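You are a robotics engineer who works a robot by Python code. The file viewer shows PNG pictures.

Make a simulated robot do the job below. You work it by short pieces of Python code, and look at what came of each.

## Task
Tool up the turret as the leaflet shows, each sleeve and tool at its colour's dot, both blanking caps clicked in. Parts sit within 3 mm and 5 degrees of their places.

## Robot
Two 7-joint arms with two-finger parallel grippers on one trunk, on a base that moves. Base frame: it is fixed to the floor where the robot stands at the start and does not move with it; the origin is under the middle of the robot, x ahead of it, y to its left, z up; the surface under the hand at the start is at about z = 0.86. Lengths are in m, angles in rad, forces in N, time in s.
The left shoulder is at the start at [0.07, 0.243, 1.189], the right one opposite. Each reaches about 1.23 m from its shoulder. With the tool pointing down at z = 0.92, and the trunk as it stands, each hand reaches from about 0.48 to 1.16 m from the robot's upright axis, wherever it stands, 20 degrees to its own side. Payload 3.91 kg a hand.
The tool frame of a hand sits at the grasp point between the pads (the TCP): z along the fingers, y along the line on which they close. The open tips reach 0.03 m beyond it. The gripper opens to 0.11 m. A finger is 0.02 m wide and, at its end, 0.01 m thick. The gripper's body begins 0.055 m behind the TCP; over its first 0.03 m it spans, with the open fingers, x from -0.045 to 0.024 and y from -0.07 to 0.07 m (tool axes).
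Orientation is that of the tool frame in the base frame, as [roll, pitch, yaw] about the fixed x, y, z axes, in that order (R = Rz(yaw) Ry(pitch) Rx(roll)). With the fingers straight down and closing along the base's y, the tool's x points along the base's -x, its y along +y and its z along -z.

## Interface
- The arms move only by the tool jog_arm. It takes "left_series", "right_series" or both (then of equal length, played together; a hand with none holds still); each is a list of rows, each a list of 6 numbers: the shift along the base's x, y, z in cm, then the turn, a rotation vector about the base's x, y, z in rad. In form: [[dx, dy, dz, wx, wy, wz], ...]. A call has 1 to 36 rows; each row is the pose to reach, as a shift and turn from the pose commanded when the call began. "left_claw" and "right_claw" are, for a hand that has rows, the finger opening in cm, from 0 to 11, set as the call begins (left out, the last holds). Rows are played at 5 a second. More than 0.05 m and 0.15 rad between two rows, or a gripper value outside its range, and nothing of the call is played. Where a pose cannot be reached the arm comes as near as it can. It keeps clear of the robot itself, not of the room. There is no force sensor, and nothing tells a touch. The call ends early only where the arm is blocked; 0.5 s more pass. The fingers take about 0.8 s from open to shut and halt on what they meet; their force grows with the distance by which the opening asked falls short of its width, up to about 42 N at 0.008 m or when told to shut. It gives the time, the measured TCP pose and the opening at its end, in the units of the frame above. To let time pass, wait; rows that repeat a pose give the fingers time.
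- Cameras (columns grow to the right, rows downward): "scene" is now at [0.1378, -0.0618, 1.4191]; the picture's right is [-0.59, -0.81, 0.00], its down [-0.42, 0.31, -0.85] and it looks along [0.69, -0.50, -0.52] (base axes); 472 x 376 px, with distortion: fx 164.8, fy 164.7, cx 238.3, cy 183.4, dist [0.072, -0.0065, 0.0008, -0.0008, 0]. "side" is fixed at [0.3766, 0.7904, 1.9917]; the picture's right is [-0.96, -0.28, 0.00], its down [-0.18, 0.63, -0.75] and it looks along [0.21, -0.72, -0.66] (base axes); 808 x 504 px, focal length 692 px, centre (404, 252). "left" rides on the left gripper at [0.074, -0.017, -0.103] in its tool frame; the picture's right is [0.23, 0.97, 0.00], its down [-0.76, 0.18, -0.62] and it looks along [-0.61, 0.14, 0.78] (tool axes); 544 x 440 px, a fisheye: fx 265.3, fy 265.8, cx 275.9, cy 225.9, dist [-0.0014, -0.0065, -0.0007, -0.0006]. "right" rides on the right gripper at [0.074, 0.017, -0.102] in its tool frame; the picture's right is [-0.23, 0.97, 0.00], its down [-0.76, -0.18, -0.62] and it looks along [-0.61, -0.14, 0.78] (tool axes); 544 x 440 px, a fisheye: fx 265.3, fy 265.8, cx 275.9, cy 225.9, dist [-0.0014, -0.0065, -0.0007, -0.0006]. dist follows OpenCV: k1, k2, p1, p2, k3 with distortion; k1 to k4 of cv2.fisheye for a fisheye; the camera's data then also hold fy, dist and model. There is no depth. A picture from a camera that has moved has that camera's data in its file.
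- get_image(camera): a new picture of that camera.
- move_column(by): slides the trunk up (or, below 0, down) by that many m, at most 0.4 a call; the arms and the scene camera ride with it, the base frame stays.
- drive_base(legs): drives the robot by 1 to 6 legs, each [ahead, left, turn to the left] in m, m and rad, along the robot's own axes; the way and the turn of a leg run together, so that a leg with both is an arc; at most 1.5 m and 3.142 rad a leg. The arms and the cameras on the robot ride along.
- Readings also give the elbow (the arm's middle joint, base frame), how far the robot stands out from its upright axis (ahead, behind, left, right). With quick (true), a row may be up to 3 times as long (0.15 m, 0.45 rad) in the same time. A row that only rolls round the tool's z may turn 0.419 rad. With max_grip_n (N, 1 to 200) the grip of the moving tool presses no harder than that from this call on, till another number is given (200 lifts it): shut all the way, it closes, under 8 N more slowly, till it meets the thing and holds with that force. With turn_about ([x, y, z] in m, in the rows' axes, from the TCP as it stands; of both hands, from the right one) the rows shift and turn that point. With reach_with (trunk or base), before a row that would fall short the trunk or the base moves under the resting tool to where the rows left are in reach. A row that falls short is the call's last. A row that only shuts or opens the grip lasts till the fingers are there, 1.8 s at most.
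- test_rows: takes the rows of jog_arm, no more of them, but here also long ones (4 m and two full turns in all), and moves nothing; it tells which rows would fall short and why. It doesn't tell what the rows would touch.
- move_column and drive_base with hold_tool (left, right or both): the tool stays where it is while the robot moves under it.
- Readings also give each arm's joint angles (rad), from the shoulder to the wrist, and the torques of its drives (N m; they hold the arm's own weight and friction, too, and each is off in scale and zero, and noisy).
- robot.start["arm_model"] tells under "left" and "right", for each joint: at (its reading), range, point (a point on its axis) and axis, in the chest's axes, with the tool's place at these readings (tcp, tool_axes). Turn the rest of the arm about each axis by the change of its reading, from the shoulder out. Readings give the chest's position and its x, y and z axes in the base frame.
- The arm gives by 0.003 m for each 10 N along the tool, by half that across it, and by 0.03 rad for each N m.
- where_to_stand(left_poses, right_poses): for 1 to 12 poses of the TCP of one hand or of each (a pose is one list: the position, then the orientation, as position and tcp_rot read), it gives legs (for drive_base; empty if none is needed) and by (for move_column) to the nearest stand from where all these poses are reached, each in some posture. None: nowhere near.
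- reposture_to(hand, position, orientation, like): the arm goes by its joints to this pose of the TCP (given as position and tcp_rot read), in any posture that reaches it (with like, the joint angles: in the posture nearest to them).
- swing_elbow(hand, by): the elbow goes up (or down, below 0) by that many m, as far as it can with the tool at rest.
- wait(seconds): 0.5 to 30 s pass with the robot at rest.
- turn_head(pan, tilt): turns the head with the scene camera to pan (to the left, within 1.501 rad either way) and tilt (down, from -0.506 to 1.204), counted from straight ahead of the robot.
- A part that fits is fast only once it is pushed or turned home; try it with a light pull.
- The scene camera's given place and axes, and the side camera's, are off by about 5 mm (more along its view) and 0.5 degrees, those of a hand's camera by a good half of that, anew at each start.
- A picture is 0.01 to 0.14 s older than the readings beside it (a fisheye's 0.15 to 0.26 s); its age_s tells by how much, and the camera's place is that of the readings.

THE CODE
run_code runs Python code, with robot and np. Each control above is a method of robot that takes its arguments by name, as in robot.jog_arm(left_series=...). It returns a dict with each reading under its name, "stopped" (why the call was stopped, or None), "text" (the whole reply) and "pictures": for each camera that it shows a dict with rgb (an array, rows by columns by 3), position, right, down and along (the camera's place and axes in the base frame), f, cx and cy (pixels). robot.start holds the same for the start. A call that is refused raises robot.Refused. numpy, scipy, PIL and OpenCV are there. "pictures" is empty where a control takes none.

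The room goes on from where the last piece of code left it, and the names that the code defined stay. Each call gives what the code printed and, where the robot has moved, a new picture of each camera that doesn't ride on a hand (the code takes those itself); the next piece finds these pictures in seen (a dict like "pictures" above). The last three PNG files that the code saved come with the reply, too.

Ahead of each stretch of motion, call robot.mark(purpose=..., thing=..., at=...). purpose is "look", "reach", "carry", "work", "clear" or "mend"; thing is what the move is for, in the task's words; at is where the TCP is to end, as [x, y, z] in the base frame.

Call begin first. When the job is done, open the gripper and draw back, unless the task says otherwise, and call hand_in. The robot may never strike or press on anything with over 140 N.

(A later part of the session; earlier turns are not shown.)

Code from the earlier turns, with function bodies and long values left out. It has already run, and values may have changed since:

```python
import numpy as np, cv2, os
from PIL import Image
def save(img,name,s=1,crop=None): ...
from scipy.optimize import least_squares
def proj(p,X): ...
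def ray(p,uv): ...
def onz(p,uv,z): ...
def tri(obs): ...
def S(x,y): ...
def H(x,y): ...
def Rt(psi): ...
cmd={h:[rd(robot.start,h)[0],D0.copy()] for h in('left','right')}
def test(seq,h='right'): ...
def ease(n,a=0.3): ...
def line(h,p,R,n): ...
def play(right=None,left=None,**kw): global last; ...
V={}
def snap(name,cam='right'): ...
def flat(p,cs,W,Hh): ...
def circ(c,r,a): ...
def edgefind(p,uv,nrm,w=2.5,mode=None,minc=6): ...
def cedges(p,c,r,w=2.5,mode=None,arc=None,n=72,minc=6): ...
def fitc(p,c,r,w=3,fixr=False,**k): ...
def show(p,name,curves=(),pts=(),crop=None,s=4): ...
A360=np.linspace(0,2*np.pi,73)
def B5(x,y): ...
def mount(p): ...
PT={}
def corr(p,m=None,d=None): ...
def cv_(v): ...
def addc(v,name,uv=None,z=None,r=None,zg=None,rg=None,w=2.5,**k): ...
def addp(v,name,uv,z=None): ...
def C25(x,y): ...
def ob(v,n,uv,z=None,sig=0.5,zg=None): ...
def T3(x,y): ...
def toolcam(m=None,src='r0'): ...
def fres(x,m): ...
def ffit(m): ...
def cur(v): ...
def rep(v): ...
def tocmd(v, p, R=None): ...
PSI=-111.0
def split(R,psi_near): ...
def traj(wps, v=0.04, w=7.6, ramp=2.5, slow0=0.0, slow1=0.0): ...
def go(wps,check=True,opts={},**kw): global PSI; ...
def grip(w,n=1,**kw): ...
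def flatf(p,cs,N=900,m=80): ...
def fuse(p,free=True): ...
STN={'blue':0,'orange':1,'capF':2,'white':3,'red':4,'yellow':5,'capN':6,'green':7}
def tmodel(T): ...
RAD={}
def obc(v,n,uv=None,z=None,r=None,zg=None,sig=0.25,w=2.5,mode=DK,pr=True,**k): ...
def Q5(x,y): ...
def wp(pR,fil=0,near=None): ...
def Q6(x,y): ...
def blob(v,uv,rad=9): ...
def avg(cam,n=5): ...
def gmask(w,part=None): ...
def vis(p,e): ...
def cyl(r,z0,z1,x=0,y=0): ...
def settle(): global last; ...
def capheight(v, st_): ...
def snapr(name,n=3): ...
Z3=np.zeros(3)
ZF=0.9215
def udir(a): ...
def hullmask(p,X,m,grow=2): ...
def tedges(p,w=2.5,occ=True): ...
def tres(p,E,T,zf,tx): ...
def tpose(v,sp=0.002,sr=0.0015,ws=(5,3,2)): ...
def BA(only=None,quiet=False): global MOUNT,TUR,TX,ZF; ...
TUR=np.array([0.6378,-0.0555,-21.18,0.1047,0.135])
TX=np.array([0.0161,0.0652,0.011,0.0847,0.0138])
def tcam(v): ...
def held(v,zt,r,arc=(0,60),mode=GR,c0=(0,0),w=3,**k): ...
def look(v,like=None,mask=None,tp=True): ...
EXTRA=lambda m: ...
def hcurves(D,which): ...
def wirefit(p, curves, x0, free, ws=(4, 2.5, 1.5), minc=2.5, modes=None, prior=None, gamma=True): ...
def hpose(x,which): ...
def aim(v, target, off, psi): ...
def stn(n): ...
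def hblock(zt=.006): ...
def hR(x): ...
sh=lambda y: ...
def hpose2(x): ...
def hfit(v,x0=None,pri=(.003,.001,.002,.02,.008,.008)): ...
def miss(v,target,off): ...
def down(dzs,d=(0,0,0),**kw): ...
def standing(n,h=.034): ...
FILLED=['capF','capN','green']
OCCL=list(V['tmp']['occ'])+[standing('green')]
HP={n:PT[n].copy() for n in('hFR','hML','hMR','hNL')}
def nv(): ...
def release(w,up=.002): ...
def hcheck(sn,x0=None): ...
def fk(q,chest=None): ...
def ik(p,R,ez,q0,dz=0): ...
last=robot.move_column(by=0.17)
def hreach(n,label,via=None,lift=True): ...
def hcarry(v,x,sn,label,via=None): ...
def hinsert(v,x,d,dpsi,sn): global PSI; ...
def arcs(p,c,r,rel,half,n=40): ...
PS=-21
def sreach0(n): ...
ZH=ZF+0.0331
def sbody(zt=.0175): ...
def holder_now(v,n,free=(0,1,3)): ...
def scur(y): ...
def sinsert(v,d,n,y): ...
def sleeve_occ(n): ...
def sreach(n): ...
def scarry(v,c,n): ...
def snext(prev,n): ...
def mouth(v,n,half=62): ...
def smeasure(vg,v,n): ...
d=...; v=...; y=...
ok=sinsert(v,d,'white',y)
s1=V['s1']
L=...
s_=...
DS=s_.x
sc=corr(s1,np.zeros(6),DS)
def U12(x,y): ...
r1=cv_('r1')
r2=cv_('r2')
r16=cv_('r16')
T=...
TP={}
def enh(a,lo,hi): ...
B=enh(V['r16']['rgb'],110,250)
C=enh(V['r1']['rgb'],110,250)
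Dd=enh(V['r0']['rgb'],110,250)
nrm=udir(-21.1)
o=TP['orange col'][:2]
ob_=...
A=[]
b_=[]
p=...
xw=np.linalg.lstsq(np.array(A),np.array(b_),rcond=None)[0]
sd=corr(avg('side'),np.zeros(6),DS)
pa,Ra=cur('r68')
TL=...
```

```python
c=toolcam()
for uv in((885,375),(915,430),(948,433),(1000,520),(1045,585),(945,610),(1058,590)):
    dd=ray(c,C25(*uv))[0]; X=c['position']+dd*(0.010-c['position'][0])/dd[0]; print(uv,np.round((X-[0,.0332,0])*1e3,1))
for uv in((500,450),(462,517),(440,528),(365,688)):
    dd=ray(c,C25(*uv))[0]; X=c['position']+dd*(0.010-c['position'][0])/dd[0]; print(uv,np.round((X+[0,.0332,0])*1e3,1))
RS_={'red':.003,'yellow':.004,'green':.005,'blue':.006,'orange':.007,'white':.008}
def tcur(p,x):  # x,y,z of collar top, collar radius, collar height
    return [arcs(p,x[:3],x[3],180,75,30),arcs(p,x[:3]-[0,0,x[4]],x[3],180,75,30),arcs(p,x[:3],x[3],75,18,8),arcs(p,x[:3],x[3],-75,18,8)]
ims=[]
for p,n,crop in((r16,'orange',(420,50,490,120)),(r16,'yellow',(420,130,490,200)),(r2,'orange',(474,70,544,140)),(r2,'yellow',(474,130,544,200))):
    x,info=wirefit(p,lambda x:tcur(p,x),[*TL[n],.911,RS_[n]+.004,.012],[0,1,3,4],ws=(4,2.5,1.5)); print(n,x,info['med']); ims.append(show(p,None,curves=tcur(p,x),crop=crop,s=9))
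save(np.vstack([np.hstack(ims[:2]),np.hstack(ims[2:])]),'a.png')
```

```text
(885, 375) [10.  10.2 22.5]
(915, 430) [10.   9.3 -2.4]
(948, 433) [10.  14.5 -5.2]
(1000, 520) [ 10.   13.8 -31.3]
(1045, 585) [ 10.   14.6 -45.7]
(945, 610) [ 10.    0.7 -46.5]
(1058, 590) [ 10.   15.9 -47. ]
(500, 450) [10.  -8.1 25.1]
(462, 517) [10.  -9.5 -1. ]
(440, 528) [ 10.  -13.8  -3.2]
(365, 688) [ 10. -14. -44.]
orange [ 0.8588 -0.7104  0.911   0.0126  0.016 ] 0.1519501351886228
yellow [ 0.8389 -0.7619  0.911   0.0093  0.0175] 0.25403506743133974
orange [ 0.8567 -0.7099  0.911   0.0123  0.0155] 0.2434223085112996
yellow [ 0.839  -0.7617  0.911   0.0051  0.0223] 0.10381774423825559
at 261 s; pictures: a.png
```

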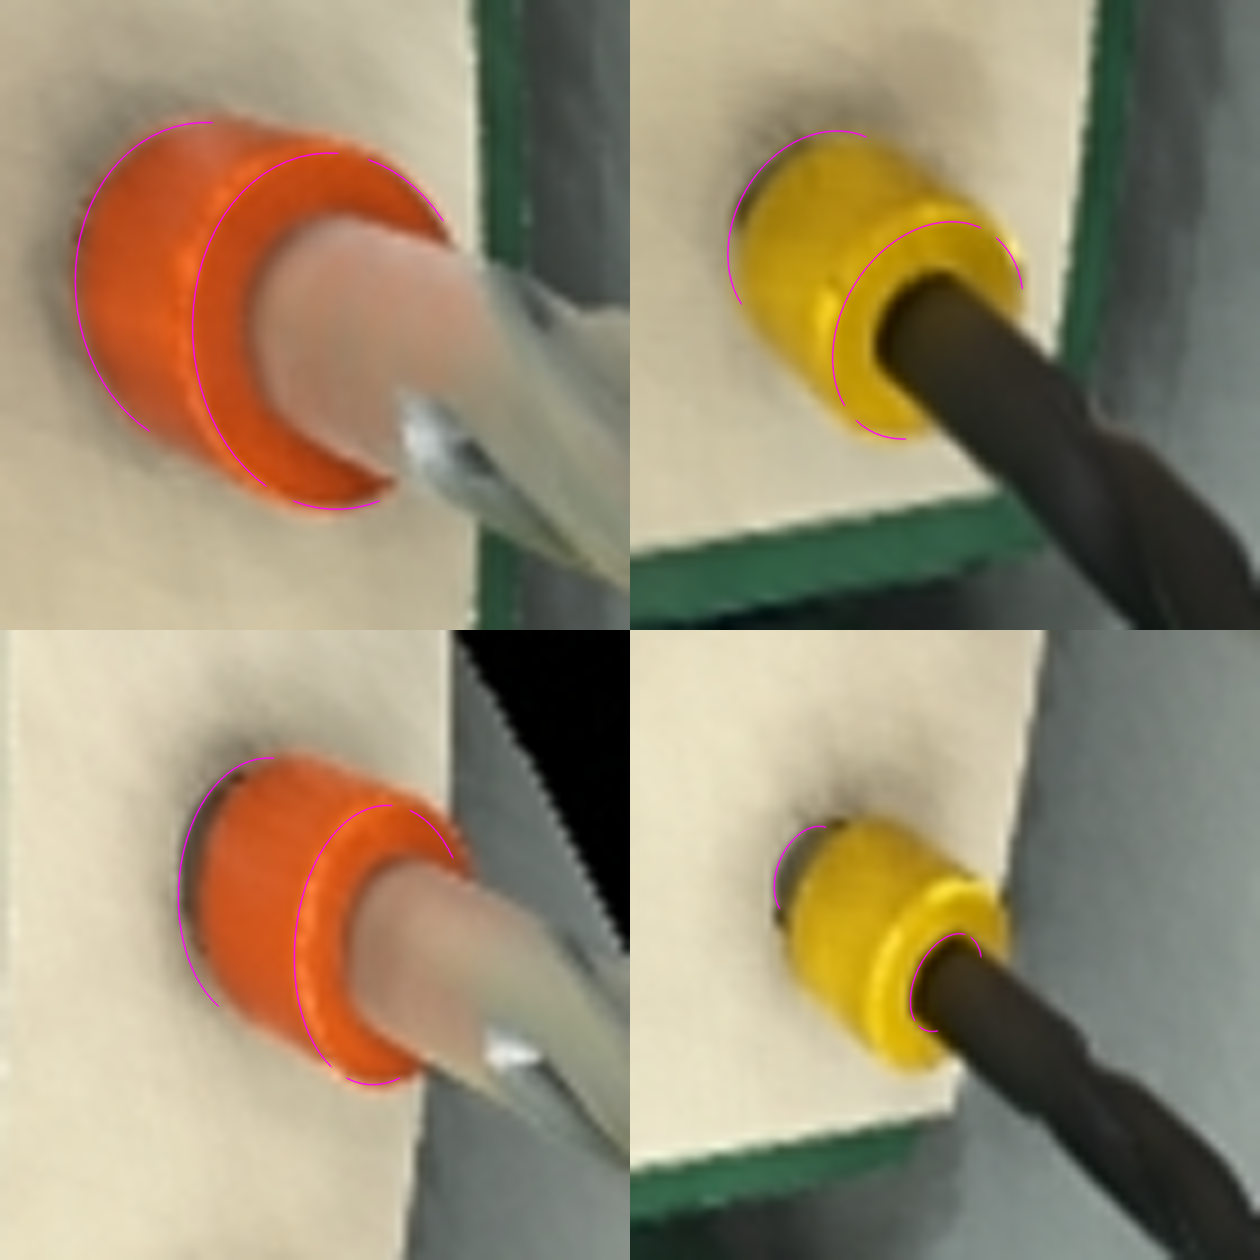

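```python
RC={n:RS_[n]+.005 for n in RS_}; ZC=0.913; HC=0.014
def treach(n,zup,via=None,claw=None):
    h=TL[n]; robot.mark(purpose='reach',thing=n+' tool',at=[h[0],h[1],0.929])
    p0=cmd['right'][0]; W=[([p0[0],p0[1],zup],PSI,0.018,Z3)]
    e=np.r_[h[0]+.0006,h[1]-.0022]
    W+=[([*(e-0.03*udir(PS)+0.01*udir(PS+90)),1.04],PS,0.05,Z3),([*e,1.012],PS,0.012,Z3),([*e,0.951],PS,0,Z3)]
    kw={} if claw is None else dict(right_claw=claw)
    go(W,opts=dict(v=0.045,slow1=0.01),**kw)
    v=nv(); look(v,tp=False); return v
robot.mark(purpose='clear',thing='white sleeve',at=[*PT['b_white'][:2],1.015]); release(4.2,up=.002)
v=treach('white',1.025); save(V[v]['rgb'],'a.png',2.5); save(V[v]['rgb'],'b.png',6,(150,110,400,280))
```

```text
t 261.6 stopped None p [0.5937 0.0429 0.9809] err mm [-2.   3.1  1.5] rot err [-0.0011  0.0015 -0.0001] w 0.0423 q [1.297, 0.48, -1.639, 2.028, -1.881, 1.503, -1.208]
rows 23 t 267.4 stopped None p [ 0.8949 -0.6087  0.9518] err mm [-0.4  0.7  0.8] rot err [ 0.0009  0.0007 -0.0001] w 0.0423 q [1.297, 0.951, -1.536, 1.131, -1.635, 1.328, -2.588]
r69 meas-cmd [0.2 0.7 1.4] rot [ 0.8  2.4 -1. ]
at 268 s; pictures: scene, side, a.png, b.png
```

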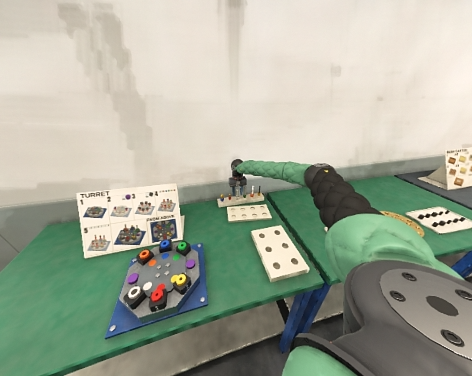

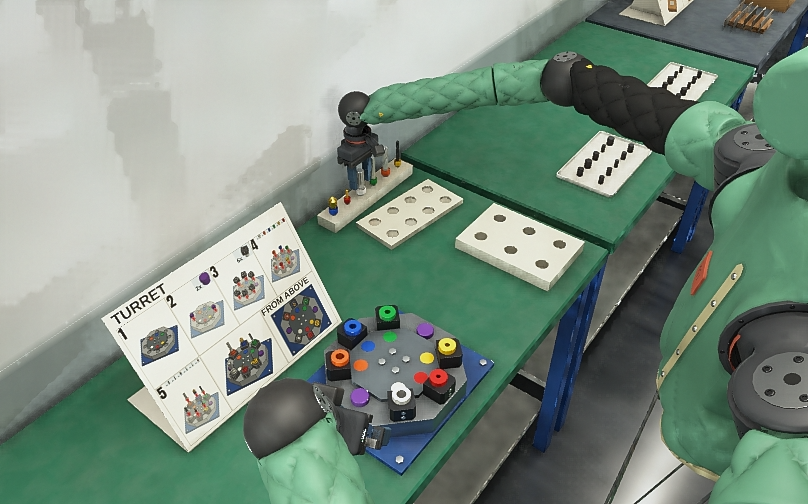

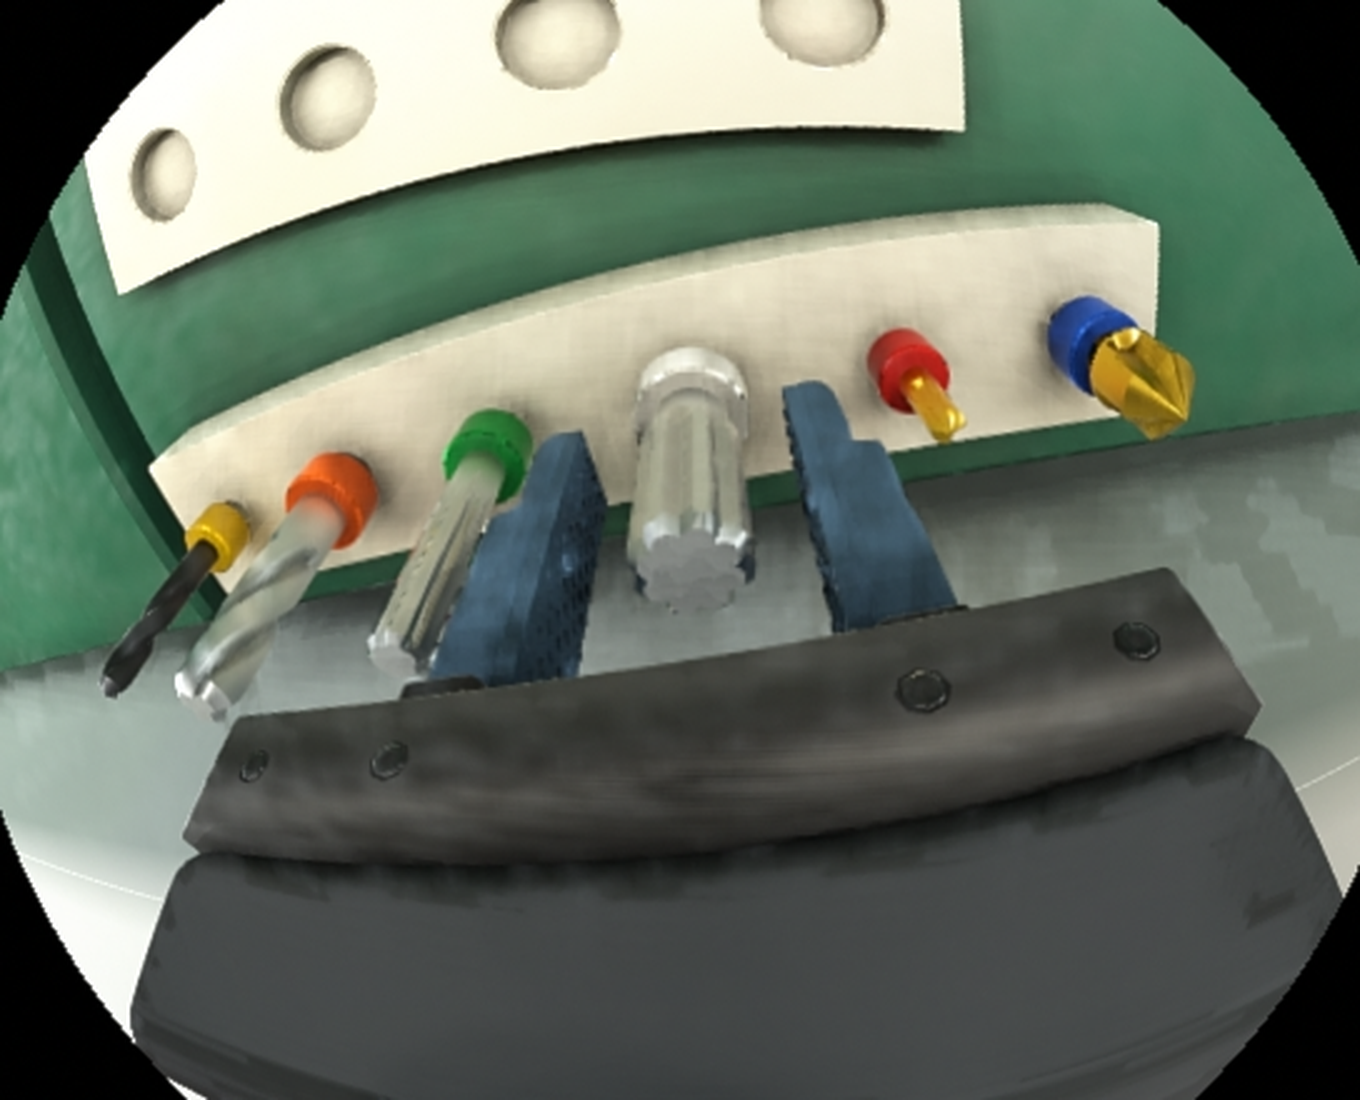

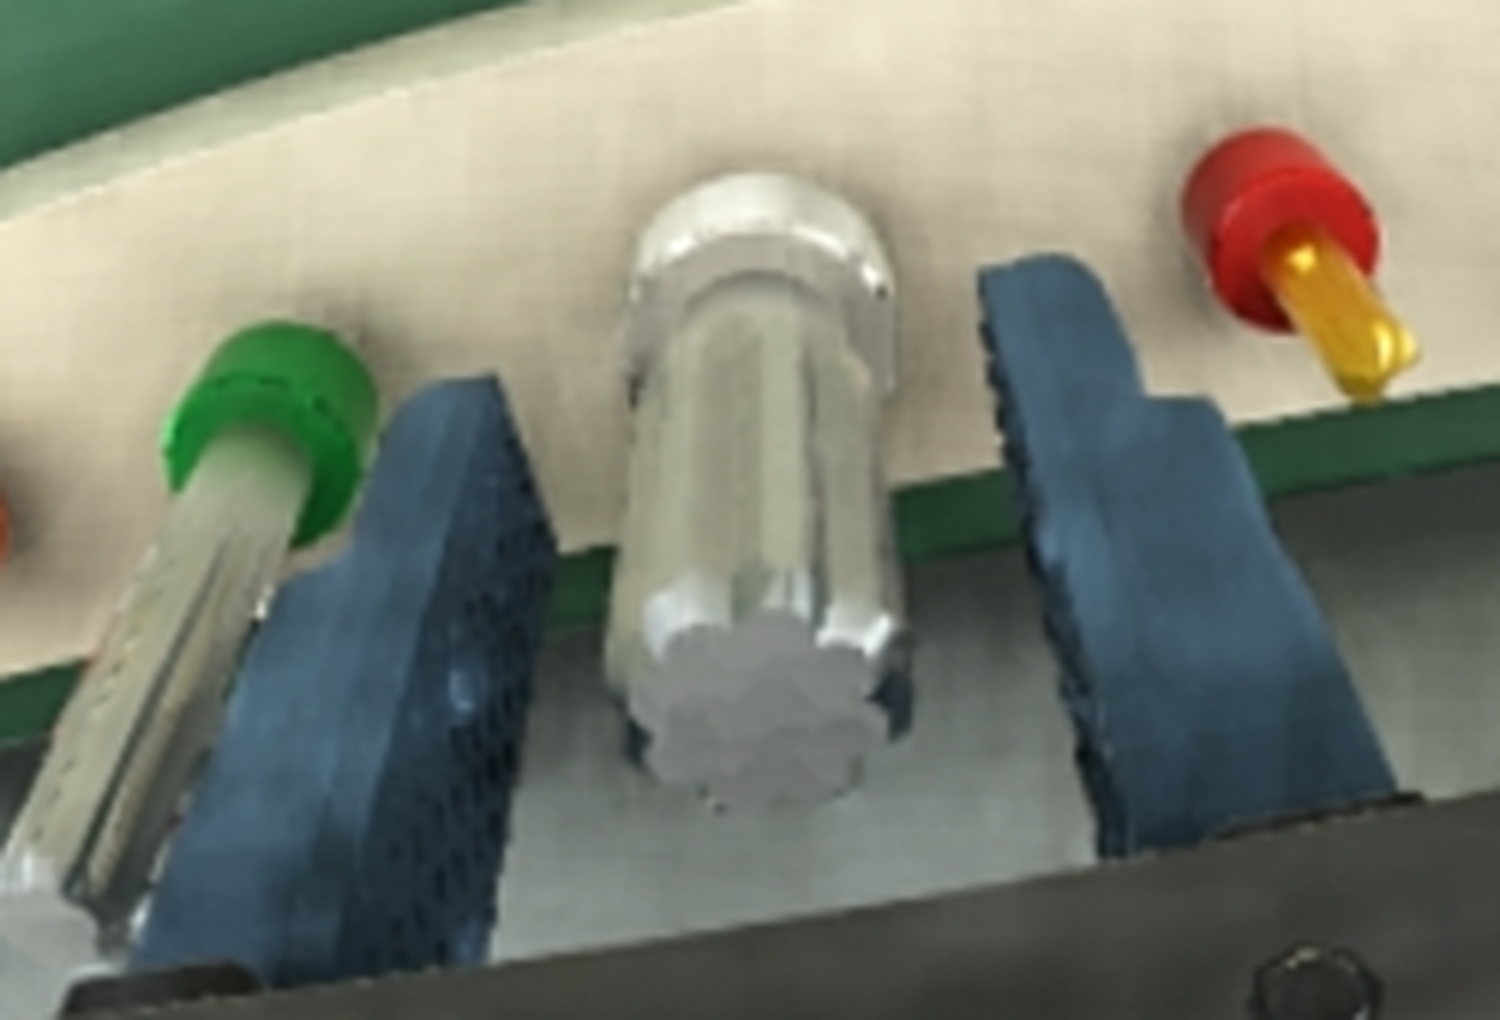

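```python
p=cv_('r69'); print(cur('r69')[0], split(cur('r69')[1],PSI))
print(TL,RC,RS_,ZC,HC,RAD)
n='white'
x0=np.r_[TL[n][:2],ZC,RC[n],HC]
show(p,'a.png',tcur(p,x0),crop=(150,80,400,290),s=4)
save(V['r69']['rgb'],'b.png',2.5)
```

```text
[ 0.8955 -0.6087  0.9524] (np.float64(-21.05738625857369), array([0.0008, 0.0024, 0.    ]))
{'blue': [0.9339, -0.5068], 'red': [0.9144, -0.5573], 'white': [0.8947, -0.6072], 'green': [0.8752, -0.6577], 'orange': [0.8562, -0.7086], 'yellow': [0.8374, -0.7597]} {'red': 0.008, 'yellow': 0.009000000000000001, 'green': 0.01, 'blue': 0.011, 'orange': 0.012, 'white': 0.013000000000000001} {'red': 0.003, 'yellow': 0.004, 'green': 0.005, 'blue': 0.006, 'orange': 0.007, 'white': 0.008} 0.913 0.014 {'s_white': np.float64(0.00891109485703028), 's_blue': np.float64(0.006904955608245759), 's_red': np.float64(0.0037633726271064697), 's_green': np.float64(0.006361050347089214), 's_yellow': np.float64(0.004502827409544317), 's_orange': np.float64(0.00790366737963976), 'hFR': np.float64(0.013545143728452322), 'hFL': np.float64(0.013568751450035069), 'hML': np.float64(0.013585066412103797), 'hMR': np.float64(0.013808730113738963), 'capA': np.float64(0.01837589536608711), 'capB': np.float64(0.0184432808039859), 'b_capF': np.float64(0.01582478010767466), 'b_orange': np.float64(0.015244787211637653), 'b_white': np.float64(0.015456773471550677), 'b_blue': np.float64(0.014628601609176424), 'hNL': np.float64(0.012282639545110328)}
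at 268 s; pictures: a.png, b.png
```

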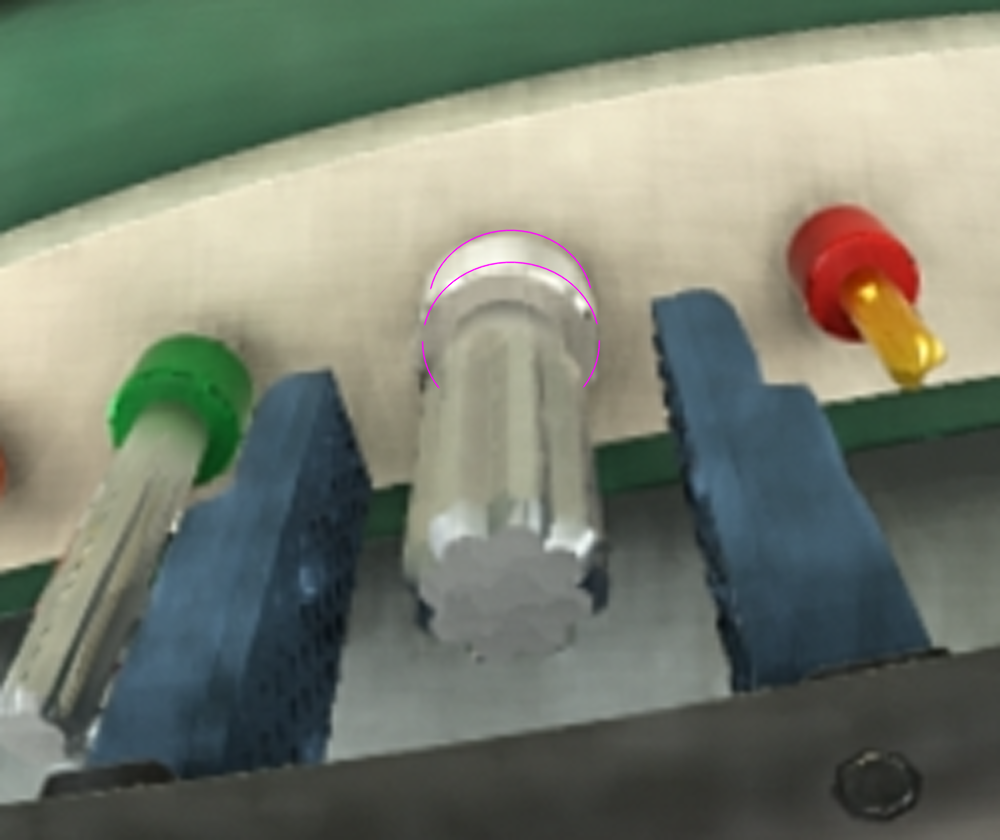

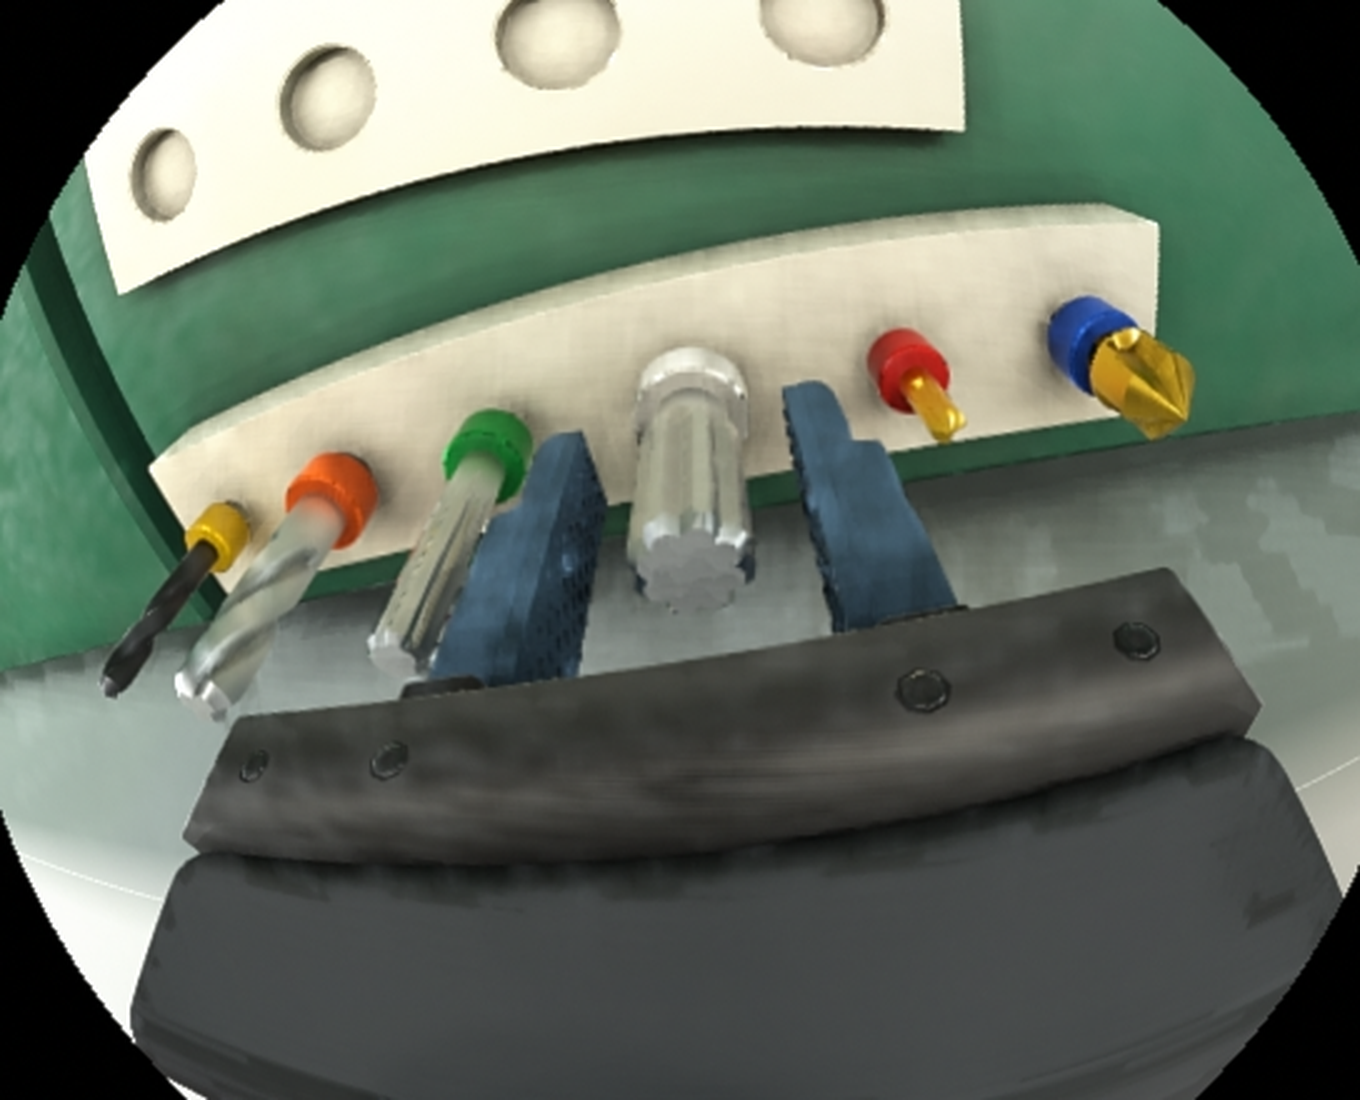

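```python
p=dict(cv_('r69')); p.pop('mask',None)
for n in ['white','red','green','blue','orange']:
    x0=np.r_[TL[n][:2],ZC,RC[n],HC]
    for free in ([0,1],[0,1,3],[0,1,2,3,4]):
        x,info=wirefit(p,lambda x:tcur(p,x),x0,free,ws=(3,2,1.5),prior=[.003]*len(free))
        print(n,free,x,np.round((x-x0)*1e3,1),info['med'],info['by'])
n='white'; x0=np.r_[TL[n][:2],ZC,RC[n],HC]
x,info=wirefit(p,lambda x:tcur(p,x),x0,[0,1,3],ws=(3,2,1.5),prior=[.003]*3)
cs=tcur(p,x)+[circ([x[0],x[1],0.968],0.0095,A360)]
show(p,'a.png',cs,[info['e']],crop=(230,120,330,260),s=8)
```

```text
white [0, 1] [ 0.895  -0.6085  0.913   0.013   0.014 ] [ 0.3 -1.3  0.   0.   0. ] 0.6823810090504078 [(24, -1.0), (30, 0.22), (4, 0.86), (5, -0.09)]
white [0, 1, 3] [ 0.8957 -0.6087  0.913   0.0137  0.014 ] [ 1.  -1.5  0.   0.7  0. ] 0.306347783748394 [(21, -0.84), (30, 0.05), (8, -0.47), (6, -0.05)]
white [0, 1, 2, 3, 4] [ 0.8958 -0.6089  0.9143  0.0135  0.0168] [ 1.1 -1.7  1.3  0.5  2.8] 0.26496480273928114 [(26, -0.03), (30, 0.04), (8, -0.34), (7, -0.25)]
red [0, 1] [ 0.9144 -0.5585  0.913   0.008   0.014 ] [-0.  -1.2  0.   0.   0. ] 0.6180927931429455 [(25, 0.62), (30, -0.28), (0, None), (6, 0.75)]
red [0, 1, 3] [ 0.9153 -0.558   0.913   0.0088  0.014 ] [ 0.9 -0.7  0.   0.8  0. ] 0.28485208909072995 [(26, 0.64), (30, -0.21), (8, 0.01), (8, -0.05)]
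red [0, 1, 2, 3, 4] [ 0.9148 -0.558   0.913   0.0089  0.012 ] [ 0.4 -0.7  0.   0.9 -2. ] 0.12258664939631836 [(29, 0.09), (30, -0.02), (8, -0.03), (8, 0.04)]
green [0, 1] [ 0.8756 -0.6588  0.913   0.01    0.014 ] [ 0.4 -1.1  0.   0.   0. ] 0.4623588450704175 [(21, 0.96), (30, -0.23), (6, 1.11), (8, 0.33)]
green [0, 1, 3] [ 0.8761 -0.6594  0.913   0.0105  0.014 ] [ 0.9 -1.7  0.   0.5  0. ] 0.356282906446468 [(25, 0.97), (30, -0.2), (8, 0.08), (8, -0.16)]
green [0, 1, 2, 3, 4] [ 0.8757 -0.6584  0.9134  0.0107  0.0118] [ 0.5 -0.7  0.4  0.7 -2.2] 0.14685566187155463 [(27, 0.12), (29, -0.01), (8, 0.07), (8, -0.48)]
blue [0, 1] [ 0.9341 -0.5079  0.913   0.011   0.014 ] [ 0.2 -1.1  0.   0.   0. ] 0.44412868823918095 [(15, 0.68), (30, 0.12), (5, 0.64), (5, 0.87)]
blue [0, 1, 3] [ 0.9349 -0.5073  0.913   0.0118  0.014 ] [ 1.  -0.5  0.   0.8  0. ] 0.32881240305718173 [(23, 0.46), (30, -0.17), (6, -0.01), (7, -0.01)]
blue [0, 1, 2, 3, 4] [ 0.9351 -0.5071  0.9139  0.0117  0.0156] [ 1.2 -0.3  0.9  0.7  1.6] 0.20998330775364873 [(22, 0.06), (30, 0.03), (4, 0.01), (7, -0.07)]
orange [0, 1] [ 0.8566 -0.7095  0.913   0.012   0.014 ] [ 0.4 -0.9  0.   0.   0. ] 0.853540046493572 [(22, -0.47), (28, 0.14), (8, 0.88), (8, 0.82)]
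orange [0, 1, 3] [ 0.8566 -0.7095  0.913   0.0128  0.014 ] [ 0.4 -0.9  0.   0.8  0. ] 0.4031142017322482 [(21, 0.21), (30, -0.72), (8, -0.01), (8, 0.02)]
orange [0, 1, 2, 3, 4] [ 0.8565 -0.709   0.9134  0.0128  0.0122] [ 0.3 -0.4  0.4  0.8 -1.8] 0.1925010370061857 [(22, 0.13), (23, -0.11), (8, 0.01), (8, 0.0)]
at 268 s; pictures: a.png
```

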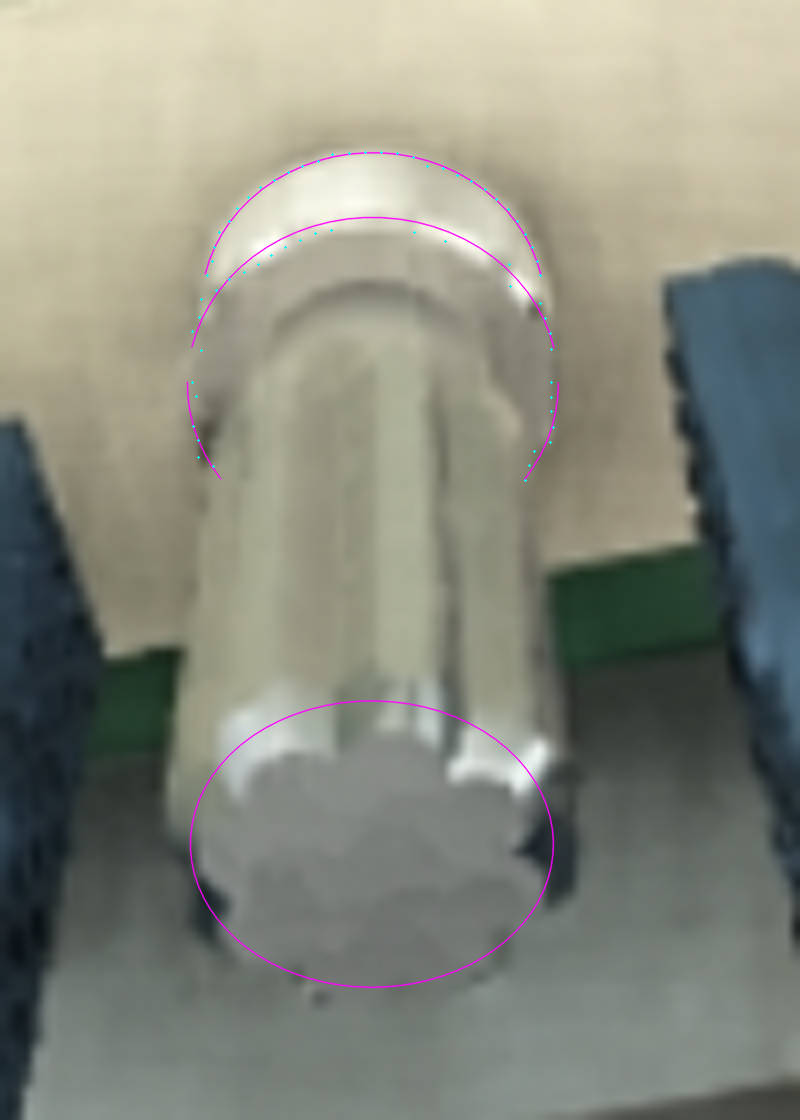

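```python
for k in RC: RC[k]=RS_[k]+0.0057
HC=0.012
p0,R0=cmd['right']
go([([p0[0],p0[1],0.9280],PS,0,Z3)],opts=dict(v=0.015))
grip(0,max_grip_n=20)
v=nv(); look(v,tp=False); print(last['right_width'])
save(V[v]['rgb'],'b.png',2.5)
```

```text
rows 4 t 269.1 stopped None p [ 0.8933 -0.6089  0.9298] err mm [-2.   0.5  1.8] rot err [ 0.0009  0.0007 -0.0001] w 0.0423 q [1.272, 0.937, -1.538, 1.108, -1.637, 1.302, -2.597]
t 270.5 stopped None p [ 0.8944 -0.6075  0.9293] err mm [-0.9  1.9  1.3] rot err [ 0.0002 -0.0011 -0.0001] w 0.0278 q [1.272, 0.937, -1.536, 1.11, -1.639, 1.302, -2.597]
r70 meas-cmd [-0.7  1.5  2.2] rot [-1.4 -0.1 -0.5]
0.0278
at 271 s; pictures: scene, side, b.png
```

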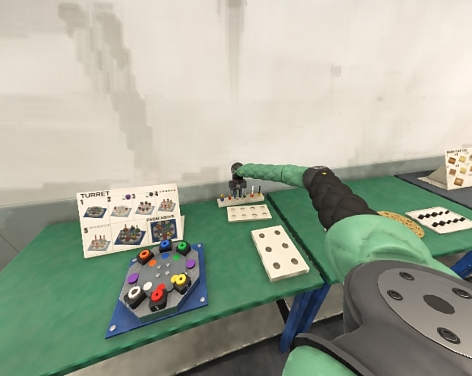

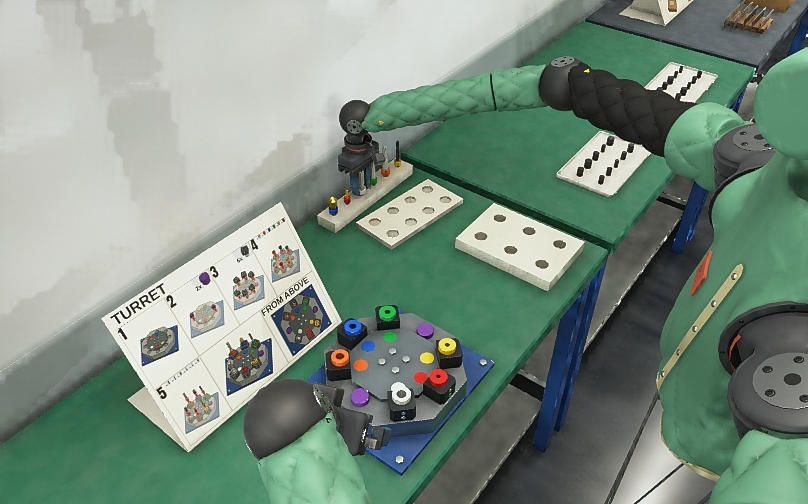

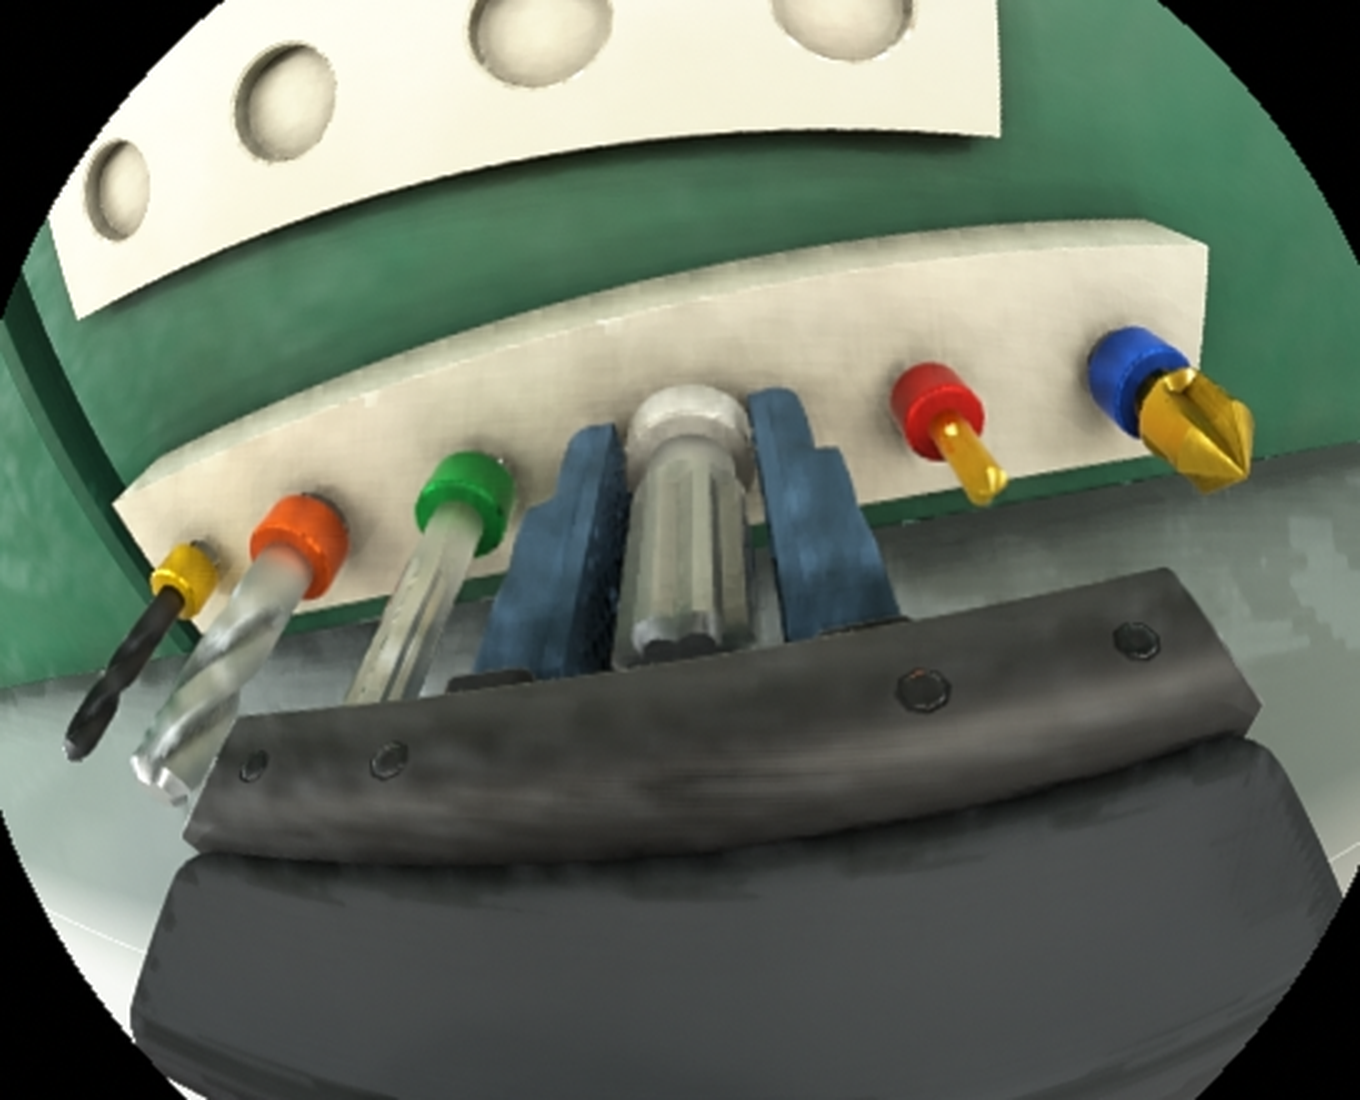

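```python
for k in RC: RC[k]=RS_[k]+0.006
def tcarry(n,z1,psi=PS,zc=1.06,via=None):
    b=PT['b_'+n]; robot.mark(purpose='carry',thing=n+' tool',at=[b[0],b[1],0.993])
    p0=cmd['right'][0]; e=np.r_[b[0]+.0003,b[1]-.0008]
    W=[([p0[0],p0[1],1.005],PS,0.028,Z3),([*(p0[:2]-0.06*udir(PS)+0.03*udir(PS+90)),zc-0.005],PS,0.05,Z3)]
    if via is not None: W+=via
    W+=[([*e,zc+0.01],psi,0.02,Z3),([*e,z1],psi,0,Z3)]
    go(W,opts=dict(v=0.045,slow0=0.025,slow1=0.004))
    v=nv(); r=RC[n]
    V['tmp']=dict(mask=gmask(2*r,np.vstack([cyl(r+.001,-.03,.03),cyl(r,.03,.065)])),filled=list(FILLED),occ=list(OCCL))
    look(v,'tmp'); save(V[v]['rgb'],'b.png',2.5); return v
print(FILLED,len(OCCL))
v=tcarry('white',1.04)
```

```text
['capF', 'capN', 'green', 'yellow', 'red', 'white', 'orange', 'blue'] 14
rows 25 t 277.1 stopped None p [0.5916 0.0425 1.0395] err mm [-3.1  2.  -0.5] rot err [-0.0026  0.0032  0.0009] w 0.0278 q [1.367, 0.482, -1.606, 2.068, -1.798, 1.543, -1.183]
r71 meas-cmd [-3.   1.   0.3] rot [-2.5  3.6 -0.1]
r71 dv [ 1.1  0.1  0.2 -0.1 -0.  -0.6] n 154 med px 0.13 tcp [0.5928 0.0414 1.0405]
at 278 s; pictures: scene, side, b.png
```

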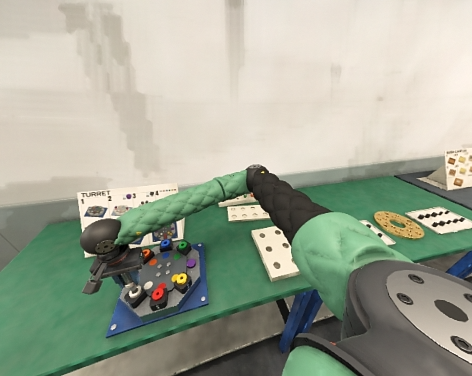

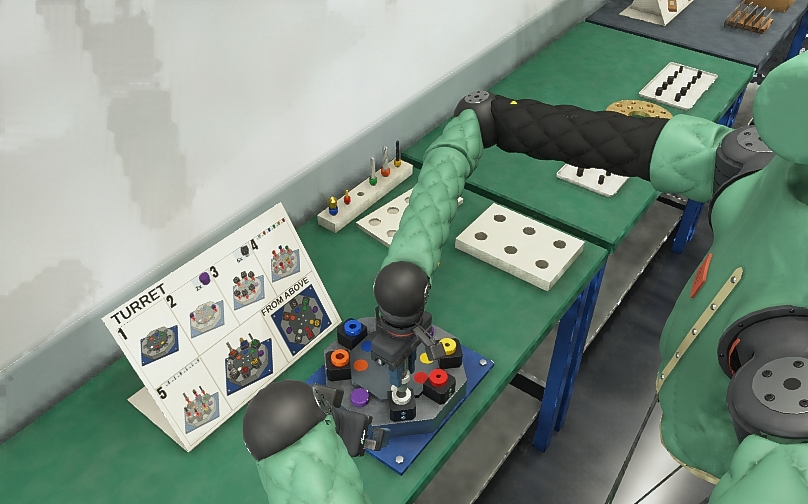

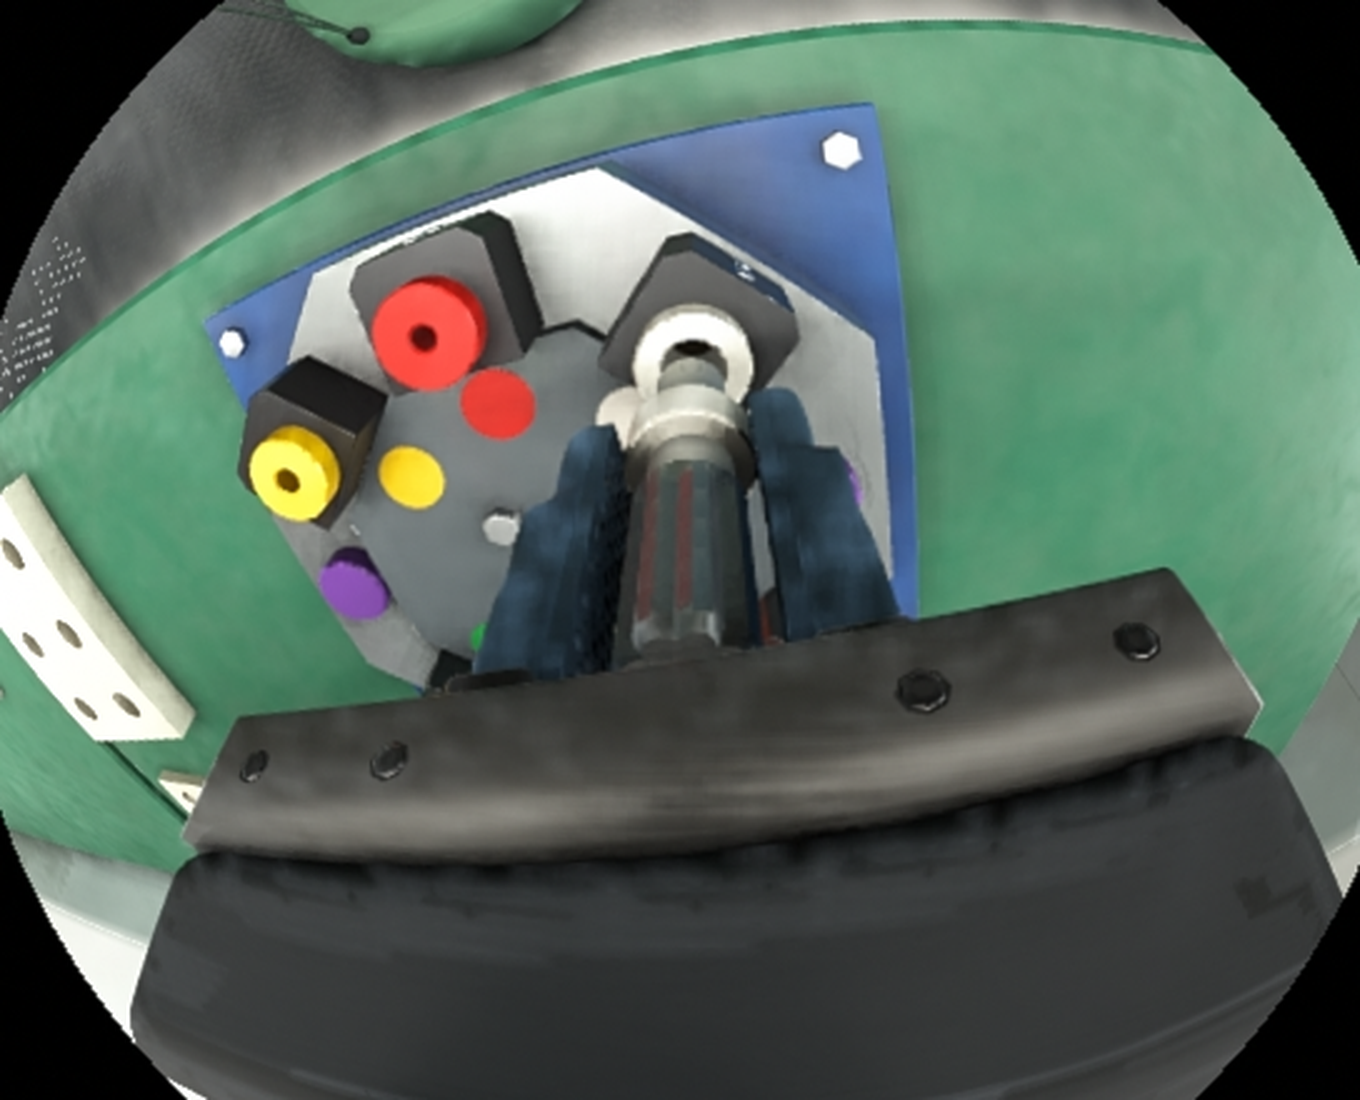

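```python
n='white'
q=tcam(v); print(q['position'])
x0=np.r_[0,0,-.0168,RC[n],HC]
for free in([0,1],[0,1,4],[0,1,2,4]):
    x,info=wirefit(q,lambda x:tcur(q,x),x0,free,ws=(3,2,1.5),prior=[.003]*len(free)); print(free,np.round(x*1e3,2),info['med'],info['by'])
x,info=wirefit(q,lambda x:tcur(q,x),x0,[0,1],ws=(3,2,1.5),prior=[.003]*2)
cs=tcur(q,x)+[arcs(q,np.r_[x[:2],z],RS_[n],180,80) for z in(-.055,-.060,-.065)]
a=show(q,None,cs,[info['e']],crop=(240,110,315,205),s=9)
p=dict(cv_(v)); p.pop('mask',None); c=np.r_[PT['b_'+n][:2],ZH+.010]
b=show(p,None,[circ(c,RAD['s_'+n],A360),circ(c,.0175,A360)],crop=(240,110,315,205),s=9)
Image.fromarray(np.hstack([a,b])).save('a.png')
save(V[v]['rgb'],'b.png',12,(240,110,315,205))
s=avg('side'); save(s['rgb'],'c.png',8,(360,340,450,430))
```

```text
[-0.0668  0.0157  0.1027]
[0, 1] [  0.4   -0.09 -16.8   14.    12.  ] 0.2187536645806978 [(29, -0.03), (29, -0.0), (8, -0.1), (8, 0.23)]
[0, 1, 4] [  0.43  -0.09 -16.8   14.    12.11] 0.19031390455549552 [(29, -0.0), (29, -0.02), (7, 0.37), (8, 0.21)]
[0, 1, 2, 4] [  0.2   -0.03 -16.26  14.    12.06] 0.18123800478324062 [(29, -0.01), (29, -0.03), (7, -0.04), (8, 0.02)]
at 278 s; pictures: a.png, b.png, c.png
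```

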